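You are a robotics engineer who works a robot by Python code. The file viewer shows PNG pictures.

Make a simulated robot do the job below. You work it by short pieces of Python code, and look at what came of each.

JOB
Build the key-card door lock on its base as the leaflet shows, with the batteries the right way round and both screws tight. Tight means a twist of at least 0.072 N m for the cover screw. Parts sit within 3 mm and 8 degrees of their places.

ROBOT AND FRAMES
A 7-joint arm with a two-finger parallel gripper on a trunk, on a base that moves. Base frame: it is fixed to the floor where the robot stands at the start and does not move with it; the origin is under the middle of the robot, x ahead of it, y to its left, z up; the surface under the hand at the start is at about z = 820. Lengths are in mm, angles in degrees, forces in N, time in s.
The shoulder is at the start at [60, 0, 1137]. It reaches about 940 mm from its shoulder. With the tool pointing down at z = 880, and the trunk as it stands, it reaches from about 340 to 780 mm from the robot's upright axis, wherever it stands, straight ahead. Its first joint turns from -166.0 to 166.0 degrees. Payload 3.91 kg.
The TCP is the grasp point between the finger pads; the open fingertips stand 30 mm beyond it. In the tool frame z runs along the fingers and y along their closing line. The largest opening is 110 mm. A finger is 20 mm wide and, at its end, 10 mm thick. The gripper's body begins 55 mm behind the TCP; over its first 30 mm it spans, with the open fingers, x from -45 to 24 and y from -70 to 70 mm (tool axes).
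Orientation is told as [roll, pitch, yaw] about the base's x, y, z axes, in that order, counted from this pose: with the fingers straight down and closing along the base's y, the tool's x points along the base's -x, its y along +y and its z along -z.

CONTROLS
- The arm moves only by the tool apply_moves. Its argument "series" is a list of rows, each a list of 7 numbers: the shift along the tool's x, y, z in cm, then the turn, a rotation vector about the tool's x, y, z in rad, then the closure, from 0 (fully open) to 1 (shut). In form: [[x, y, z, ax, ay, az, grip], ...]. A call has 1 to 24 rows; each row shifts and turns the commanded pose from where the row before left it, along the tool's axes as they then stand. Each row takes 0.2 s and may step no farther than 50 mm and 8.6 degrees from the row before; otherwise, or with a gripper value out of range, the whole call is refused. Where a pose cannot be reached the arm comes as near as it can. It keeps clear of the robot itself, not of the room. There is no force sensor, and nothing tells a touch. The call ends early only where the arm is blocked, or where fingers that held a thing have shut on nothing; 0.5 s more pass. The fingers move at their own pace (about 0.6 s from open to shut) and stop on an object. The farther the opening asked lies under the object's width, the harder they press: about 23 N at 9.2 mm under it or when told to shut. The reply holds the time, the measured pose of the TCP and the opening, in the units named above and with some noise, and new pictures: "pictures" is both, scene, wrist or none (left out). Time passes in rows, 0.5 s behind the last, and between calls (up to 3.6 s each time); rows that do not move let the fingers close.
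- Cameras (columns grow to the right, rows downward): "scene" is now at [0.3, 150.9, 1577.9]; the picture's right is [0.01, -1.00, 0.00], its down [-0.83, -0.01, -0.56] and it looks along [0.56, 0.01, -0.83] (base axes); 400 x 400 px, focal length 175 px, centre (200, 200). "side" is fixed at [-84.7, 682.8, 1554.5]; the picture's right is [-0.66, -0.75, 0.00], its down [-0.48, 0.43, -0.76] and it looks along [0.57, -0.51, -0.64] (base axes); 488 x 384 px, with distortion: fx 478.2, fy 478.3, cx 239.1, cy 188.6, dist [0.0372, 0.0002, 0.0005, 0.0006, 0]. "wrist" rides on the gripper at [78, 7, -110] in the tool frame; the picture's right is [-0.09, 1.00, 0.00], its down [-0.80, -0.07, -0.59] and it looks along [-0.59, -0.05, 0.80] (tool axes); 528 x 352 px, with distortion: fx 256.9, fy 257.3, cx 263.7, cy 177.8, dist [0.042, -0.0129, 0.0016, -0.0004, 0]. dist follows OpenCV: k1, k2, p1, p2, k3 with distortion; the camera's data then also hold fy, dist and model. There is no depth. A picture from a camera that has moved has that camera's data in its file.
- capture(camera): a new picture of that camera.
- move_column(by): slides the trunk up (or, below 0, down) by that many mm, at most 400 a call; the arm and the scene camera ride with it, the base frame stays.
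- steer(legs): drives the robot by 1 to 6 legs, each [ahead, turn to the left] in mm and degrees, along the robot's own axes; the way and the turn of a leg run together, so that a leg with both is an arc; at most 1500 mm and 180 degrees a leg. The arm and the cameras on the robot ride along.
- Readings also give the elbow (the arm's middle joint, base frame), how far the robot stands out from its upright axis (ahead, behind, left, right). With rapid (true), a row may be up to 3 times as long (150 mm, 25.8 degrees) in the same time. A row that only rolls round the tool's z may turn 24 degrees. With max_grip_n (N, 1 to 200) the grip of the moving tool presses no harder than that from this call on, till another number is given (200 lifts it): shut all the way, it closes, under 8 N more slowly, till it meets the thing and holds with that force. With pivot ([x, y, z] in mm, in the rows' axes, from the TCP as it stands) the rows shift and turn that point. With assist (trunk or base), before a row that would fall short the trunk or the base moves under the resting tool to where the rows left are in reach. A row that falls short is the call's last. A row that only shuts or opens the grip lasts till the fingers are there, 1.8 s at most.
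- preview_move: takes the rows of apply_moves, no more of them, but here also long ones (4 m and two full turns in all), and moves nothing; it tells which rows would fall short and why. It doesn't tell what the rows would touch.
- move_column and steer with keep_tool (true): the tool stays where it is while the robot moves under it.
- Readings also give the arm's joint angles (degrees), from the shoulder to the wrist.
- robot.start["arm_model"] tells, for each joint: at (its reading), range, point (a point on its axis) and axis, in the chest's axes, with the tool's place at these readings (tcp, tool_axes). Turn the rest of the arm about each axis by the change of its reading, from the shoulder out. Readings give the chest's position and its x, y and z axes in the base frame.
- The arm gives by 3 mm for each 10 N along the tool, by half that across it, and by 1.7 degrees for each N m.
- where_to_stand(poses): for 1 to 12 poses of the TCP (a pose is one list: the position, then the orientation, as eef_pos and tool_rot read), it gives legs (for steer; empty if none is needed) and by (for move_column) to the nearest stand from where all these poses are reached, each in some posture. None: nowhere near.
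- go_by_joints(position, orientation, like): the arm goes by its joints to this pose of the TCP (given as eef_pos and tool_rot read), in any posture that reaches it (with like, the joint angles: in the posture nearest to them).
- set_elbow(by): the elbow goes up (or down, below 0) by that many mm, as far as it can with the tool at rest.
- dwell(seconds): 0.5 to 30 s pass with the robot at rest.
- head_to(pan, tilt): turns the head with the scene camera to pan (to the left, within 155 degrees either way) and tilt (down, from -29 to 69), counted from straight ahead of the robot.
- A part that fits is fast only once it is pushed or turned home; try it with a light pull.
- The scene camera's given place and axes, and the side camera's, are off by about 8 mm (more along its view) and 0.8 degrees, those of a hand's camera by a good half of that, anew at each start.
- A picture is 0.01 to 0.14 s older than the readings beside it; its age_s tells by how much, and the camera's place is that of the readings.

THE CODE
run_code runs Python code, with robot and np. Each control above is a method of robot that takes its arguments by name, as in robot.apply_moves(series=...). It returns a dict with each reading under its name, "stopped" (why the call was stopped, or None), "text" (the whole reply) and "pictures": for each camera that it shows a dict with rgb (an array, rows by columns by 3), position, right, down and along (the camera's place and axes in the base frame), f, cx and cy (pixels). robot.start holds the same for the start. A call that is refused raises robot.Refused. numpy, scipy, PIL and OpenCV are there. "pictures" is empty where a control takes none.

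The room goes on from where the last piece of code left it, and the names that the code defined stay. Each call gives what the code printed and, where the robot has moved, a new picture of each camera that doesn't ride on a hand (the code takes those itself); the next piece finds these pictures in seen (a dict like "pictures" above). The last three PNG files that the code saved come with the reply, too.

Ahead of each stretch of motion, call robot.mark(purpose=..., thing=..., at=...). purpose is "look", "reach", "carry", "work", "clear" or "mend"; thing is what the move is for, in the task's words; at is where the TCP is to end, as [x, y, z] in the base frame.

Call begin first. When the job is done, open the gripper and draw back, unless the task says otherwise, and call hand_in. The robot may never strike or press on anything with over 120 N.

Request:
begin()

```text
The code runs in /workdir/runs/start0.
time_s: 0.0
eef_pos: [443.8, -126.9, 1133.2]
tool_rot: [0.0, 0.0, 0.0]
opening: 110.3
joint angles: [15.1, 8.7, -3.4, 116.2, 0.6, 55.1, -18.9]
elbow: [147.6, -27.4, 1506.5]
trunk travel left (down, up): [-582.0, 28.0]
robot x, y, heading: [-3.5, -3.2, 0.1]
stands out: [497.0, 250.0, 258.0, 258.0]
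chest position: [0.0, 0.2, 1136.9]
chest axes: [[1.0, 0.0, 0.0], [0.0, 1.0, 0.0], [0.0, 0.0, 1.0]]
head pan, tilt: [0.6, 56.1]
at 0 s; pictures: scene, side
```

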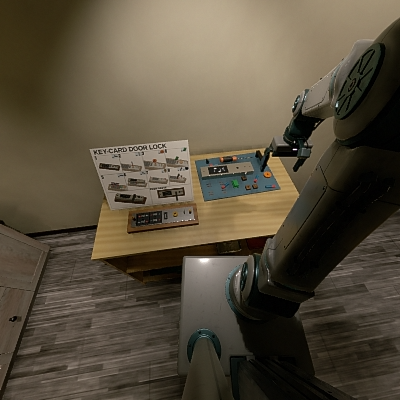

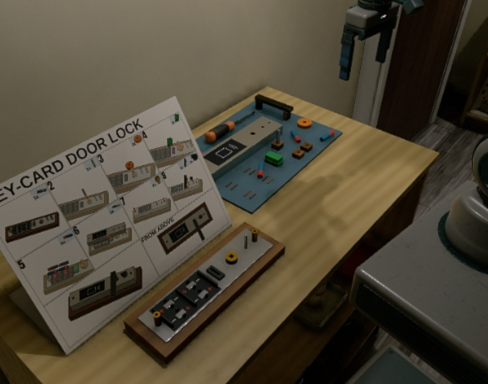

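```python
import cv2, json
from PIL import Image
print({k:v for k,v in robot.start.items() if k not in('pictures',)})
def save(p,name,s=2,crop=None):
    im=p['rgb'] if isinstance(p,dict) else p
    if crop: im=im[crop[1]:crop[3],crop[0]:crop[2]]
    im=cv2.resize(im,None,fx=s,fy=s,interpolation=cv2.INTER_CUBIC)
    Image.fromarray(im).save(name)
w=robot.capture(camera='wrist'); print(w['text'])
pw=w['pictures']['wrist']; print({k:v for k,v in pw.items() if k!='rgb'})
save(pw,'w.png',2)
ps=robot.capture(camera='side')['pictures']['side'];print({k:v for k,v in ps.items() if k!='rgb'})
save(ps,'s.png',3)
pc=robot.capture(camera='scene')['pictures']['scene'];print({k:v for k,v in pc.items() if k!='rgb'})
save(pc,'c.png',5,(80,120,320,280))
```

```text
{'stopped': None, 'text': 'time_s: 0.0\neef_pos: [443.8, -126.9, 1133.2]\ntool_rot: [0.0, 0.0, 0.0]\nopening: 110.3\njoint angles: [15.1, 8.7, -3.4, 116.2, 0.6, 55.1, -18.9]\nelbow: [147.6, -27.4, 1506.5]\ntrunk travel left (down, up): [-582.0, 28.0]\nrobot x, y, heading: [-3.5, -3.2, 0.1]\nstands out: [497.0, 250.0, 258.0, 258.0]\nchest position: [0.0, 0.2, 1136.9]\nchest axes: [[1.0, 0.0, 0.0], [0.0, 1.0, 0.0], [0.0, 0.0, 1.0]]\nhead pan, tilt: [0.6, 56.1]', 'time_s': 0.0, 'eef_pos': [443.8, -126.9, 1133.2], 'tool_rot': [0.0, 0.0, 0.0], 'opening': 110.3, 'joint angles': [15.1, 8.7, -3.4, 116.2, 0.6, 55.1, -18.9], 'elbow': [147.6, -27.4, 1506.5], 'trunk travel left (down, up)': [-582.0, 28.0], 'robot x, y, heading': [-3.5, -3.2, 0.1], 'stands out': [497.0, 250.0, 258.0, 258.0], 'chest position': [0.0, 0.2, 1136.9], 'chest axes': [[1.0, 0.0, 0.0], [0.0, 1.0, 0.0], [0.0, 0.0, 1.0]], 'head pan, tilt': [0.6, 56.1], 'arm_model': {'at': [15.14, 8.73, -3.44, 116.24, 0.64, 55.05, -18.9], 'range': [[-164.0, 164.0], [-84.0, 118.0], [-147.0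, 147.0], [2.0, 147.0], [-164.0, 164.0], [-115.0, 115.0], [-172.0, 172.0]], 'point': [[60.0, 0.0, -159.9], [60.0, 0.0, 0.1], [76.7, -4.6, 112.7], [151.0, -27.0, 369.9], [258.5, -63.4, 336.8], [443.0, -126.6, 200.4], [443.0, -126.6, 130.4]], 'axis': [[0.0, 0.0, -1.0], [0.2612, 0.9653, 0.0], [0.1464, -0.0397, 0.9884], [0.318, 0.9481, -0.0091], [0.7754, -0.2656, -0.5729], [0.324, 0.9461, 0.0], [0.0, 0.0001, -1.0]], 'slides': [False, False, False, False, False, False, False], 'tcp': [443.0, -126.6, -4.6], 'tool_axes': [[-1.0, 0.0001, 0.0], [0.0001, 1.0, 0.0001], [0.0, 0.0001, -1.0]]}}
taken
{'position': array([ 365.2, -121.1, 1241.3]), 'right': array([ 0.0884,  0.9961, -0.    ]), 'down': array([ 0.801 , -0.0711,  0.5943]), 'along': array([ 0.592 , -0.0526, -0.8043]), 'f': 256.9, 'cx': 263.7, 'cy': 177.8, 'fy': 257.3, 'dist': array([ 0.042 , -0.0129,  0.0016, -0.0004,  0.    ]), 'model': 'radial', 'age_s': 0.044}
{'position': array([ -84.7,  682.8, 1554.5]), 'right': array([-0.6631, -0.7486,  0.    ]), 'down': array([-0.4825,  0.4274, -0.7645]), 'along': array([ 0.5723, -0.5069, -0.6446]), 'f': 478.2, 'cx': 239.1, 'cy': 188.6, 'fy': 478.3, 'dist': array([0.0372, 0.0002, 0.0005, 0.0006, 0.    ]), 'model': 'radial', 'age_s': 0.034}
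{'position': array([3.0000e-01, 1.5090e+02, 1.5779e+03]), 'right': array([ 0.0104, -0.9999,  0.    ]), 'down': array([-0.8301, -0.0086, -0.5575]), 'along': array([ 0.5575,  0.0058, -0.8302]), 'f': 175.0, 'cx': 200.0, 'cy': 200.0, 'age_s': 0.035}
at 0 s; pictures: w.png, s.png, c.png
```

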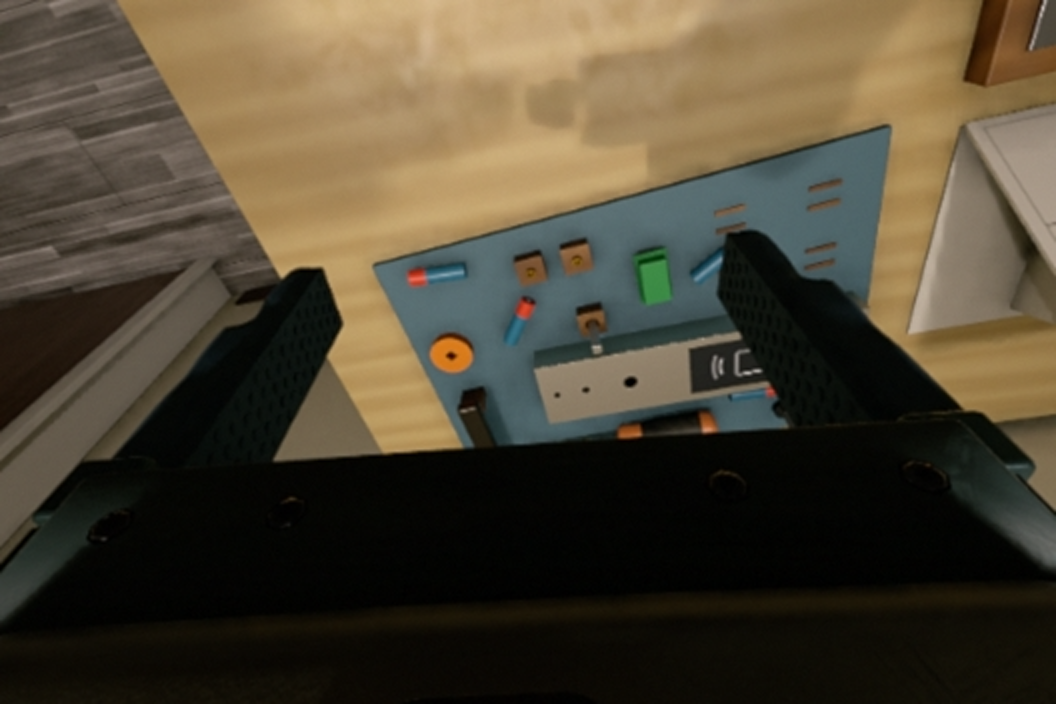

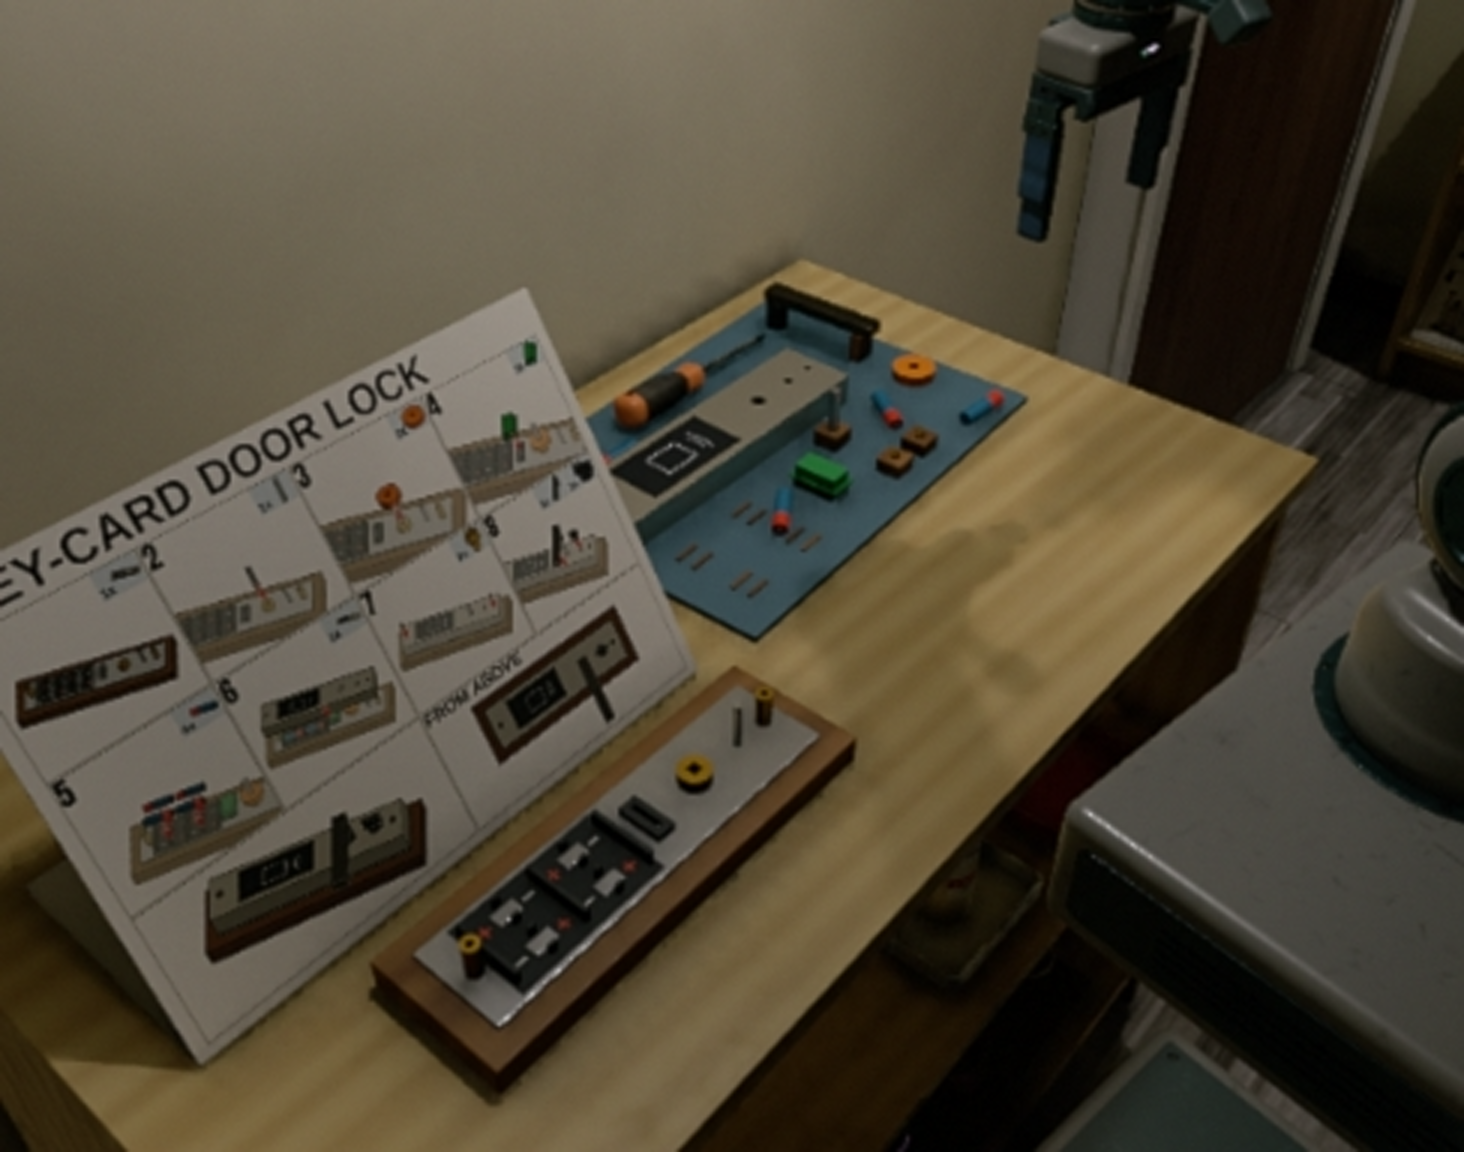

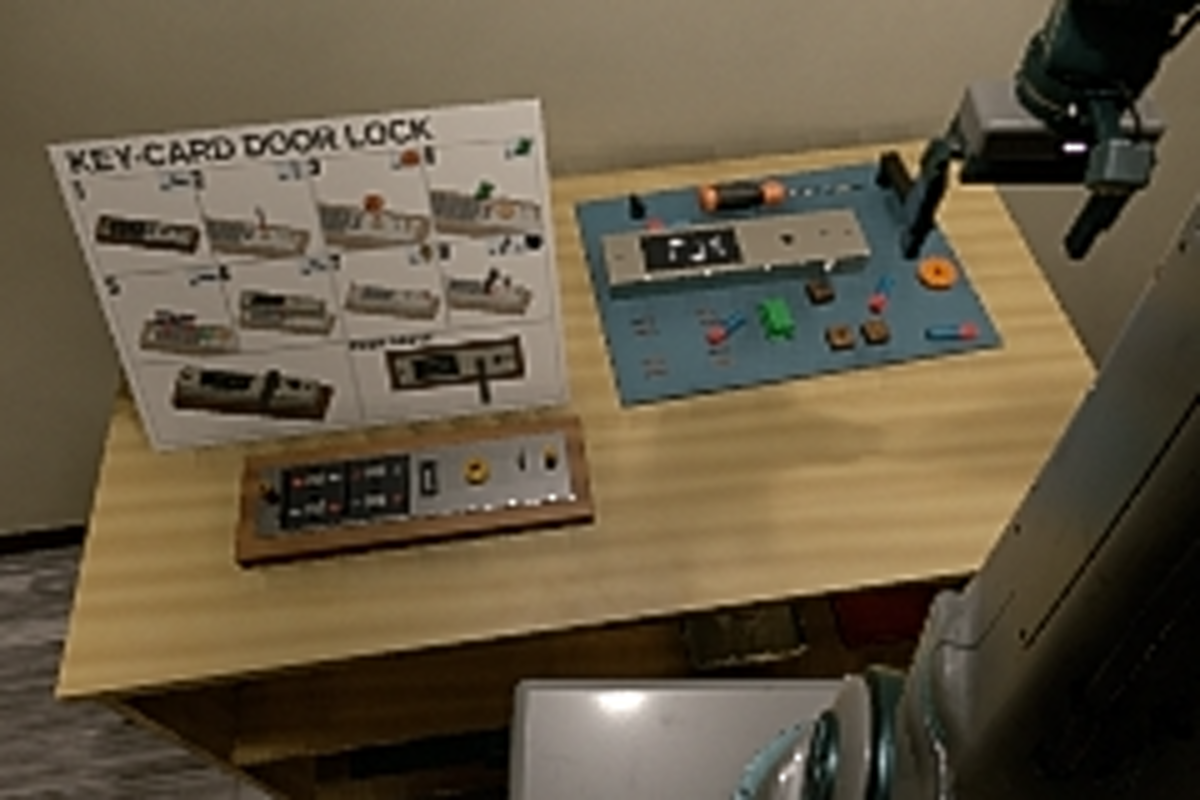

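```python
from scipy.spatial.transform import Rotation as Rot
def grab(cam,n=8):
    ps=[robot.capture(camera=cam)['pictures'][cam] for _ in range(n)]
    p=dict(ps[-1]); p['rgb']=np.clip(np.mean([q['rgb'].astype(float) for q in ps],0)+.5,0,255).astype(np.uint8)
    for k in('position','right','down','along'): p[k]=np.mean([q[k] for q in ps],0)
    return p
def KD(p):
    return np.array([[p['f'],0,p['cx']],[0,p.get('fy',p['f']),p['cy']],[0,0,1.]]), np.array(p.get('dist',np.zeros(5)),float)
def RC(p): return np.array([p['right'],p['down'],p['along']],float)
def ray(p,uv):
    K,D=KD(p); x=cv2.undistortPoints(np.array(uv,float).reshape(-1,1,2),K,D).reshape(-1,2)
    d=np.c_[x,np.ones(len(x))]@RC(p); return d/np.linalg.norm(d,axis=1,keepdims=True)
def bp(p,uv,z):
    d=ray(p,uv); o=np.array(p['position']); r=o+d*((z-o[2])/d[:,2])[:,None]; return r[0] if np.ndim(uv)==1 else r
def proj(p,P):
    P=np.array(P,float); K,D=KD(p); c=(P.reshape(-1,3)-p['position'])@RC(p).T
    x=c[:,0]/c[:,2];y=c[:,1]/c[:,2];r2=x*x+y*y;g=1+D[0]*r2+D[1]*r2*r2+D[4]*r2**3
    xd=x*g+2*D[2]*x*y+D[3]*(r2+2*x*x); yd=y*g+D[2]*(r2+2*y*y)+2*D[3]*x*y
    u=np.c_[K[0,0]*xd+K[0,2],K[1,1]*yd+K[1,2]]; u[(c[:,2]<=0)|(r2>3)]=-1e4
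    return u[0] if P.ndim==1 else u
def tri(obs):
    A=np.zeros((3,3));b=np.zeros(3)
    for p,uv in obs:
        d=ray(p,uv)[0];M=np.eye(3)-np.outer(d,d);A+=M;b+=M@p['position']
    X=np.linalg.solve(A,b); return X,[np.round(proj(p,X)-uv,1) for p,uv in obs]
def gam(im,g): return (255*(im/255.)**g).astype(np.uint8)
def zoom(p,name,crop,s=6,g=1,step=10,pts=None):
    im=gam(p['rgb'],g)[crop[1]:crop[3],crop[0]:crop[2]]
    im=cv2.resize(im,None,fx=s,fy=s,interpolation=cv2.INTER_CUBIC).copy()
    for u in range(-(-crop[0]//step)*step,crop[2],step):
        x=int((u-crop[0]+.5)*s); cv2.line(im,(x,0),(x,8),(255,255,0),1); cv2.putText(im,str(u),(x-12,20),0,.38,(255,255,0),1)
    for v in range(-(-crop[1]//step)*step,crop[3],step):
        y=int((v-crop[1]+.5)*s); cv2.line(im,(0,y),(8,y),(255,255,0),1); cv2.putText(im,str(v),(10,y+4),0,.38,(255,255,0),1)
    if pts is not None:
        for u,v in pts: cv2.drawMarker(im,(int((u-crop[0]+.5)*s),int((v-crop[1]+.5)*s)),(255,0,255),0,9,1)
    Image.fromarray(im).save(name)
S0=grab('side',16); C0=grab('scene',16); W0=grab('wrist',16)
src=np.float32([[0,0],[1,0],[1,1],[0,1]])
zoom(S0,'a.png',(0,90,240,360),5,.8,20)
zoom(S0,'b.png',(180,80,350,220),8,.8)
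zoom(S0,'c.png',(115,215,295,375),7,.8)
print(robot.capture(camera='side').keys())
```

```text
dict_keys(['stopped', 'text', 'taken', 'pictures'])
at 0 s; pictures: a.png, b.png, c.png
```

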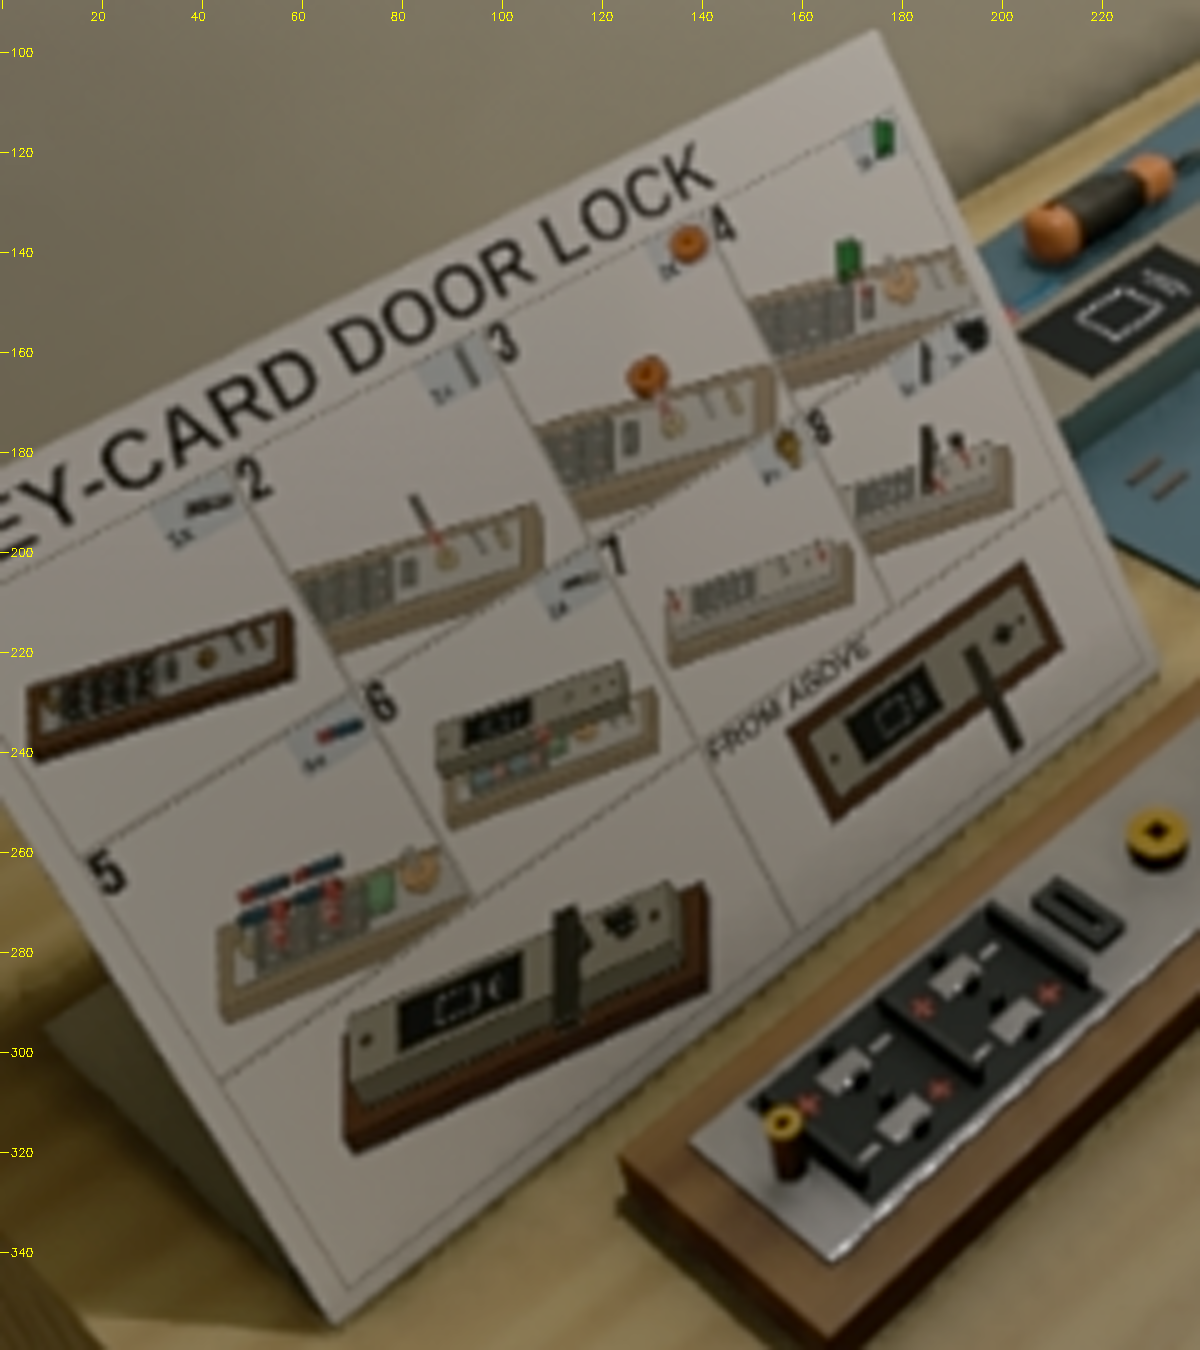

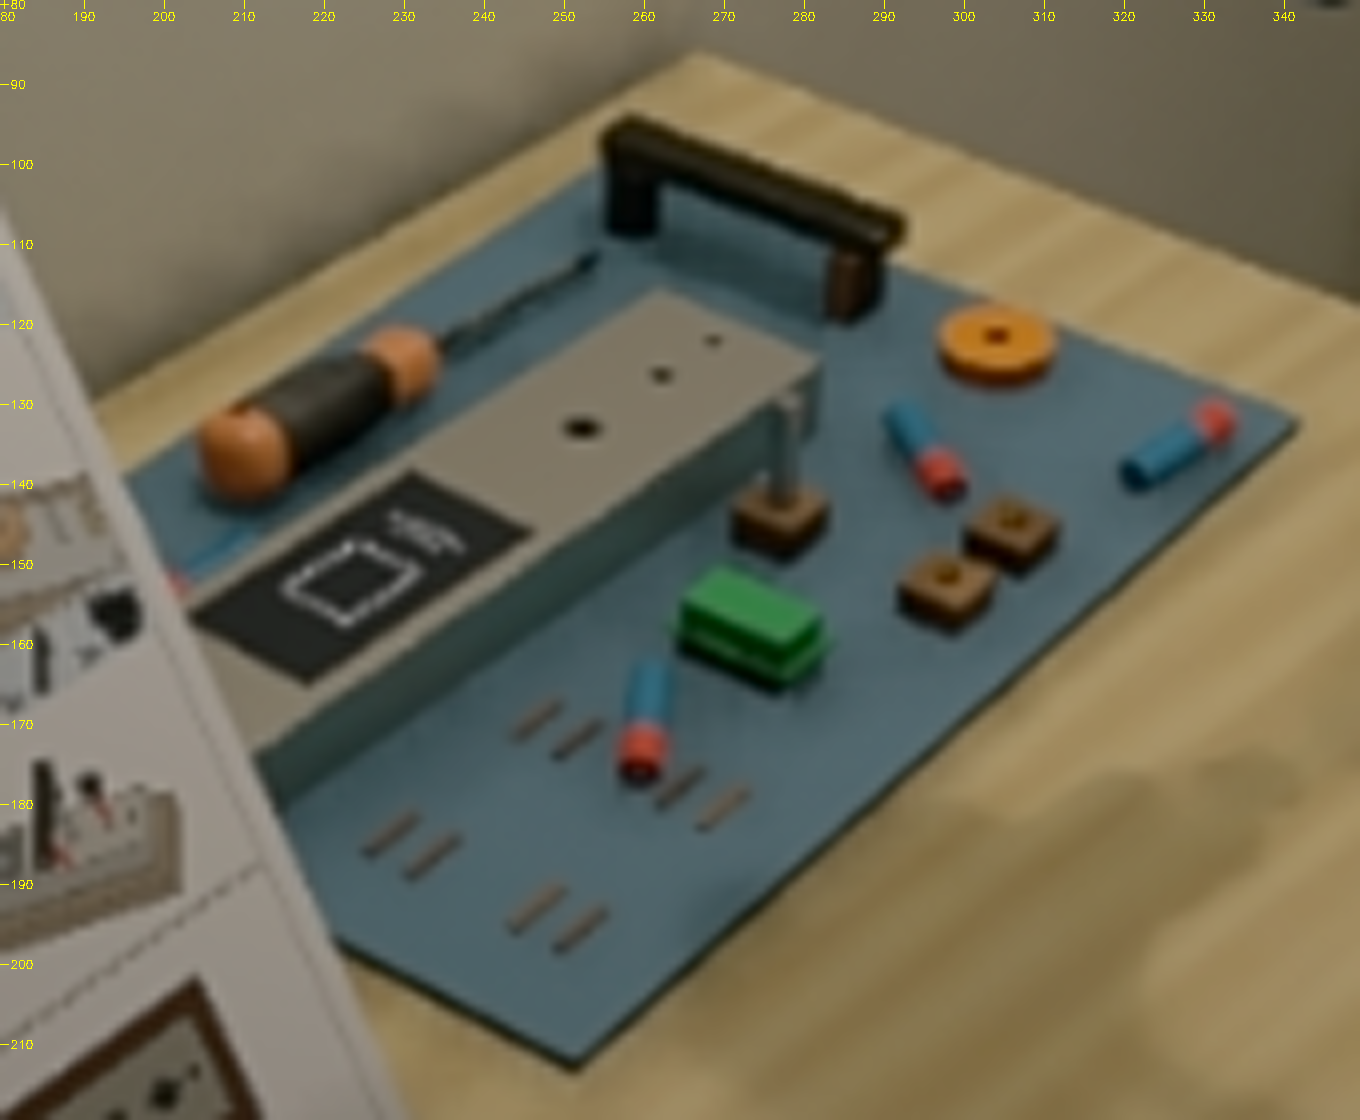

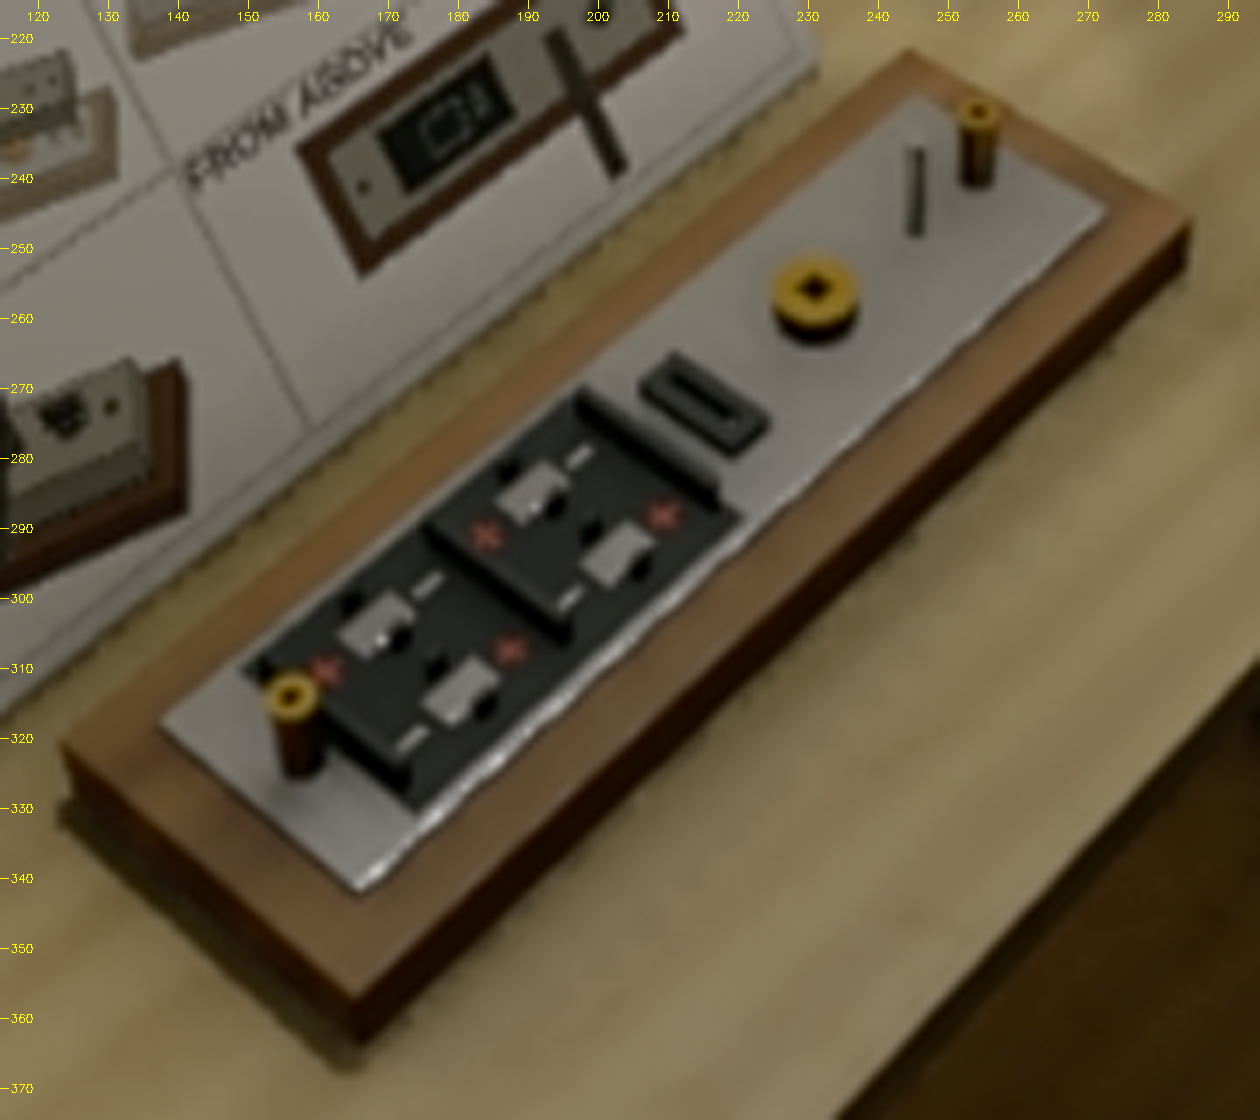

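```python
zoom(C0,'a.png',(185,140,295,210),12,.8)
zoom(C0,'b.png',(80,130,210,240),10,.8)
zoom(W0,'c.png',(170,40,460,240),5,.8,20)
```

```text
at 0 s; pictures: a.png, b.png, c.png
```

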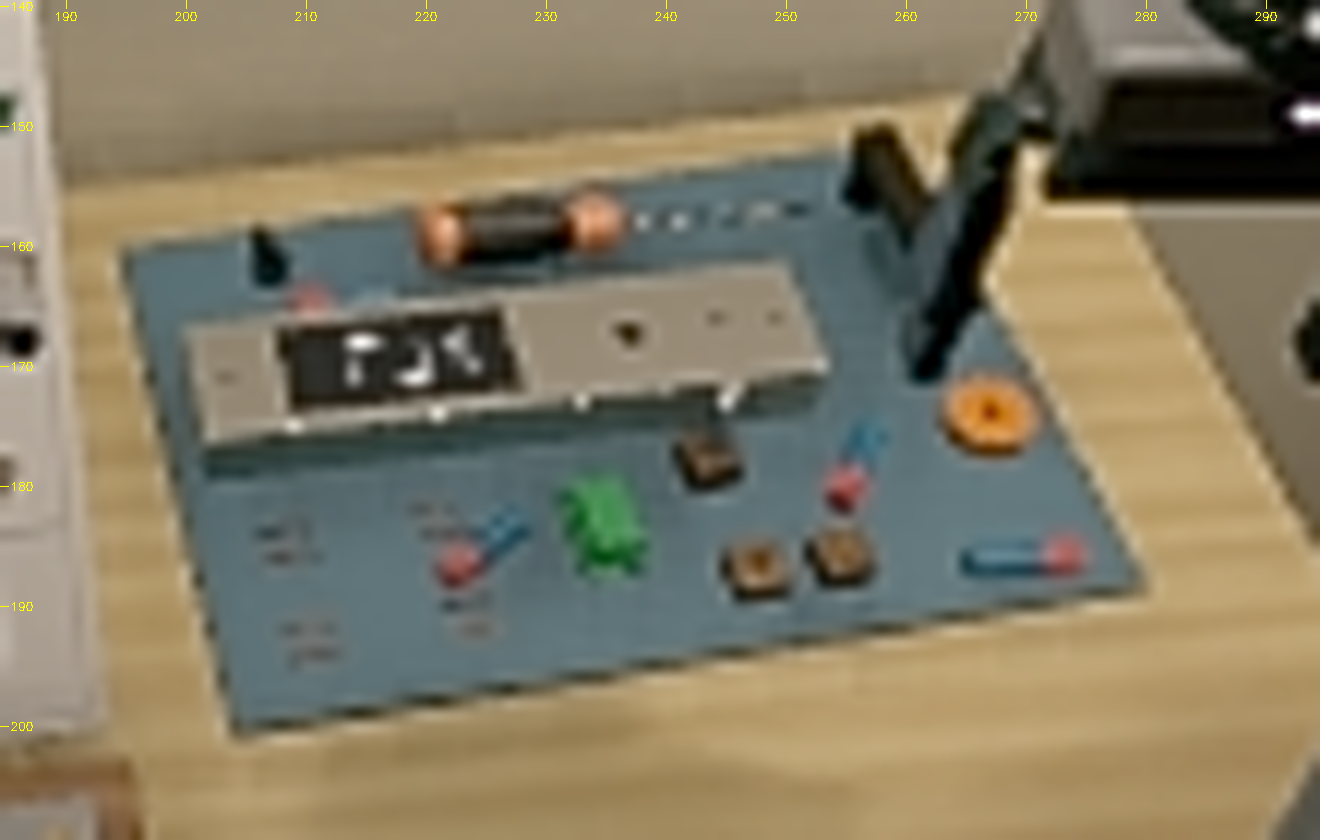

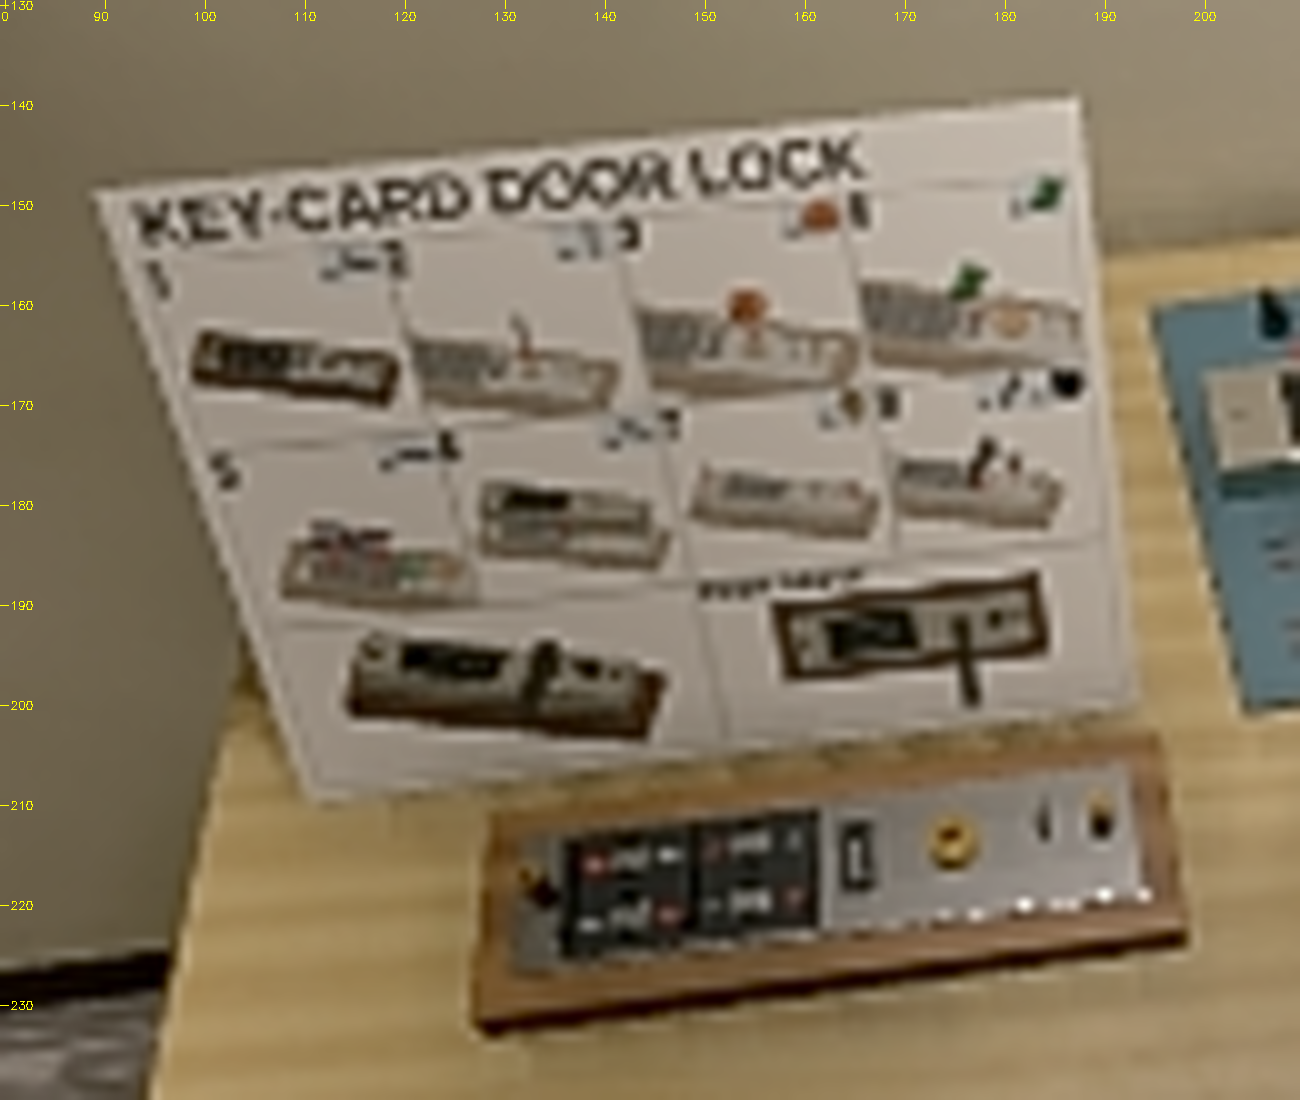

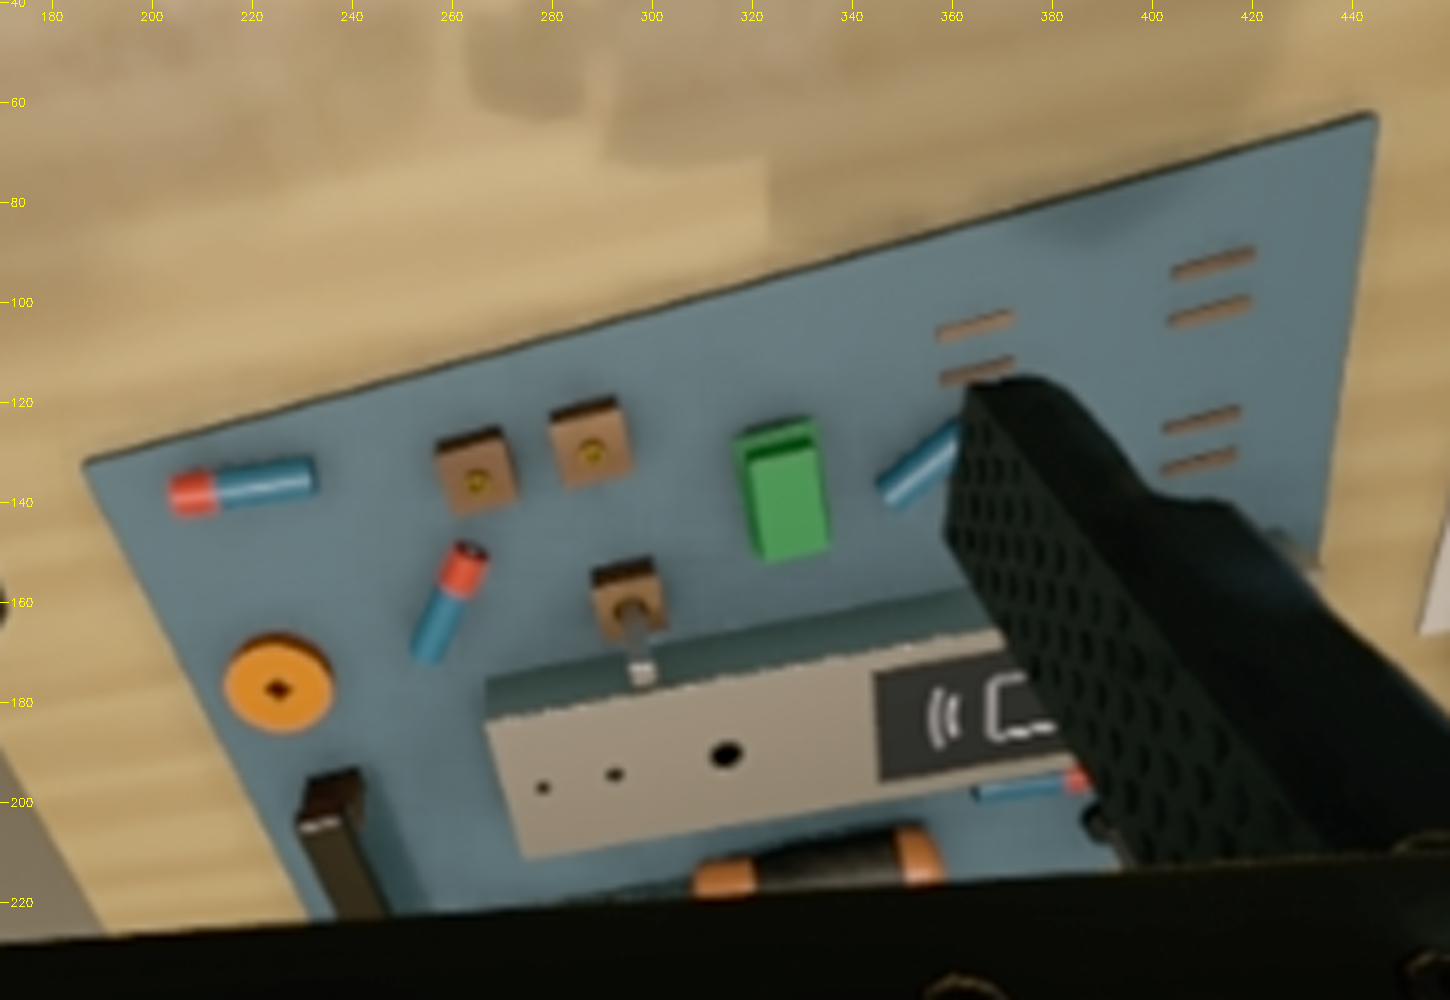

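```python
def Z(crop,s): return lambda x,y:(crop[0]+x/s-.5,crop[1]+y/s-.5)
zs=Z((180,80),8); zs2=Z((115,215),7); zs3=Z((0,90),5); zc=Z((185,140),12); zc2=Z((80,130),10); zw=Z((170,40),5)
pts={
'matNR':[(S0,zs(1298,422)),(C0,zc(1148,588)),(W0,zw(82,466))],
'matNL':[(S0,zs(577,1066)),(C0,zc(232,734)),(W0,zw(1378,116))],
'disc':[(S0,zs(997,335)),(C0,zc(991,411)),(W0,zw(278,689))],
'scrR':[(S0,zs(1014,519)),(C0,zc(842,552)),(W0,zw(478,483))],
'scrL':[(S0,zs(947,574)),(C0,zc(757,563)),(W0,zw(592,454))],
'spTop':[(S0,zs(789,402)),(C0,zc(731,398)),(W0,zw(642,673))],
'covBig':[(S0,zs(582,428)),(C0,zc(628,333)),(W0,zw(726,754))],
'covMid':[(S0,zs(661,375)),(C0,zc(716,318)),(W0,zw(615,775))],
'covS':[(S0,zs(713,341)),(C0,zc(775,318)),(W0,zw(543,788))],
'covC1':[(S0,zs(822,357)),(C0,zc(829,368)),(W0,zw(486,723))],
'covC2':[(S0,zs(661,287)),(C0,zc(783,260)),(W0,zw(525,860))],
'hub':[(S0,zs2(815,288)),(C0,zc2(953,838))],
'postR':[(S0,zs2(979,111)),(C0,zc2(1100,803))],
'postL':[(S0,zs2(291,696)),(C0,zc2(526,877))],
'baseNR':[(S0,zs2(1192,219)),(C0,zc2(1188,930))],
'baseFR':[(S0,zs2(908,48)),(C0,zc2(1160,733))],
'baseNL':[(S0,zs2(355,997)),(C0,zc2(472,1020))],
'baseFL':[(S0,zs2(62,745)),(C0,zc2(488,815))],
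'leafTR':[(S0,zs3(877,29)),(C0,zc2(1080,96))],
'leafBR':[(S0,zs3(1162,668)),(C0,zc2(1138,706))],
'leafBL':[(S0,zs3(337,1325)),(C0,zc2(310,802))],
}
np.set_printoptions(precision=2,suppress=True,linewidth=160)
for k,o in pts.items():
    X,r=tri(o); print(k,X,r, [bp(p,uv,822)[:2] for p,uv in o] if 'mat' in k else '')
```

```text
matNR [ 570.74 -276.98  819.95] [array([-0.7, -2.8]), array([0.2, 2.7]), array([2.3, 4. ])] [array([ 558.43, -264.56]), array([ 587.84, -279.35]), array([ 561.64, -278.28])]
matNL [487.77 139.19 826.97] [array([-0.3, -2.9]), array([-0.6,  2.1]), array([-0.9,  3.9])] [array([484.17, 141.43]), array([503.95, 136.25]), array([483.74, 141.85])]
disc [ 665.61 -222.21  832.81] [array([-1.3, -2.5]), array([0.3, 2.6]), array([1.3, 3.1])] 
scrR [ 578.12 -135.63  838.7 ] [array([-1.1, -2.4]), array([0.1, 2.3]), array([1.1, 3. ])] 
scrL [570.47 -95.93 839.69] [array([-1. , -2.5]), array([0. , 2.4]), array([0.9, 3.3])] 
spTop [634.44 -84.44 878.61] [array([-1.3, -2.4]), array([-0. ,  2.1]), array([0.3, 2.3])] 
covBig [695.15 -49.62 854.48] [array([-1.4, -2.5]), array([0. , 2.3]), array([0.4, 2.6])] 
covMid [703.29 -92.54 854.03] [array([-1.6, -2.8]), array([0.1, 2.6]), array([0.6, 2.8])] 
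covS [ 707.43 -121.43  852.62] [array([-1.5, -2.5]), array([0.1, 2.3]), array([0.5, 2.3])] 
covC1 [ 673.62 -141.17  853.52] [array([-1.3, -2.4]), array([0.1, 2.4]), array([0.8, 3.1])] 
covC2 [ 744.36 -130.91  854.  ] [array([-1.8, -2.7]), array([0.2, 2.3]), array([0.6, 2. ])] 
hub [406.12 274.31 848.85] [array([-1.8, -2. ]), array([0.1, 1.1])] 
postR [415.26 203.84 865.99] [array([-2. , -2.2]), array([0.2, 1.3])] 
postL [376.61 465.91 865.84] [array([-1.2, -1.3]), array([0.1, 0.7])] 
baseNR [367.49 161.95 829.19] [array([-2.1, -2.2]), array([0.2, 1.3])] 
baseFR [475.52 177.74 832.15] [array([-2.1, -2.4]), array([0.2, 1.4])] 
baseNL [321.41 490.17 828.9 ] [array([-1.5, -1.6]), array([0.1, 0.8])] 
baseFL [426.68 506.46 832.68] [array([-1.7, -2. ]), array([0.1, 0.9])] 
leafTR [ 646.68  211.88 1082.8 ] [array([-1.8, -3.2]), array([0.2, 1.7])] 
leafBR [502.56 190.21 815.59] [array([-2.1, -2.5]), array([0.2, 1.4])] 
leafBL [444.9  607.4  814.06] [array([-1.5, -1.8]), array([0.1, 0.8])]
at 0 s; pictures: none, as the robot has not moved
```

```python
ps=[robot.capture(camera='wrist')['pictures']['wrist'] for _ in range(5)]
for p in ps: print(p['position'],p['along']*100,p['right']*100,p['age_s'])
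print(np.std([p['rgb'].astype(float) for p in ps],0).mean())
print('table front',bp(S0,(438,152),818),bp(S0,(228,383),818),bp(C0,(91,258),818),bp(C0,(274,234),818))
for k,uv,z in [('sd butt',zs(243,450),838),('sd neck',zs(402,365),838),('sd tip',zs(598,257),838),('lever hub',zs(632,137),865),('lever end',zs(890,228),865)]: print(k,bp(S0,uv,z))
print('knob',bp(C0,zc(268,268),826),bp(W0,zw(1098,820),826))
print('bat4',bp(W0,zw(1030,785),830))
print(robot.where_to_stand(poses=[[790,-10,850,0,0,8],[800,-200,880,0,0,8],[376,466,880,0,0,8],[415,204,880,0,0,8]]))
print([m for m in dir(robot) if not m.startswith('_')])
save(gam(C0['rgb'],.6),'a.png',3)
save(gam(S0['rgb'],.6),'b.png',3)
```

```text
[ 365.2 -121.1 1241.3] [ 59.2   -5.26 -80.43] [ 8.84 99.61 -0.  ] 0.044
[ 365.2 -121.1 1241.3] [ 59.2   -5.26 -80.43] [ 8.84 99.61 -0.  ] 0.044
[ 365.2 -121.1 1241.3] [ 59.2   -5.26 -80.43] [ 8.84 99.61 -0.  ] 0.044
[ 365.2 -121.1 1241.3] [ 59.2   -5.26 -80.43] [ 8.84 99.61 -0.  ] 0.044
[ 365.2 -121.1 1241.3] [ 59.2   -5.26 -80.43] [ 8.84 99.61 -0.  ] 0.044
3.75937200903469
table front [ 336.25 -382.88  818.  ] [218.82 437.88 818.  ] [206.87 619.39 818.  ] [ 324.68 -188.1   818.  ]
sd butt [767.33  32.54 838.  ]
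sd neck [771.73 -41.31 838.  ]
sd tip [ 779.1  -140.35  838.  ]
lever hub [ 799.22 -175.05  865.  ]
lever end [ 693.08 -198.61  865.  ]
knob [784.39 117.62 826.  ] [762.67 114.02 826.  ]
bat4 [736.6   80.14 830.  ]
{'stopped': None, 'text': 'legs: None\nby: None', 'legs': None, 'by': None, 'pictures': {}}
['Refused', 'start']
at 0 s; pictures: scene, side, a.png, b.png
```

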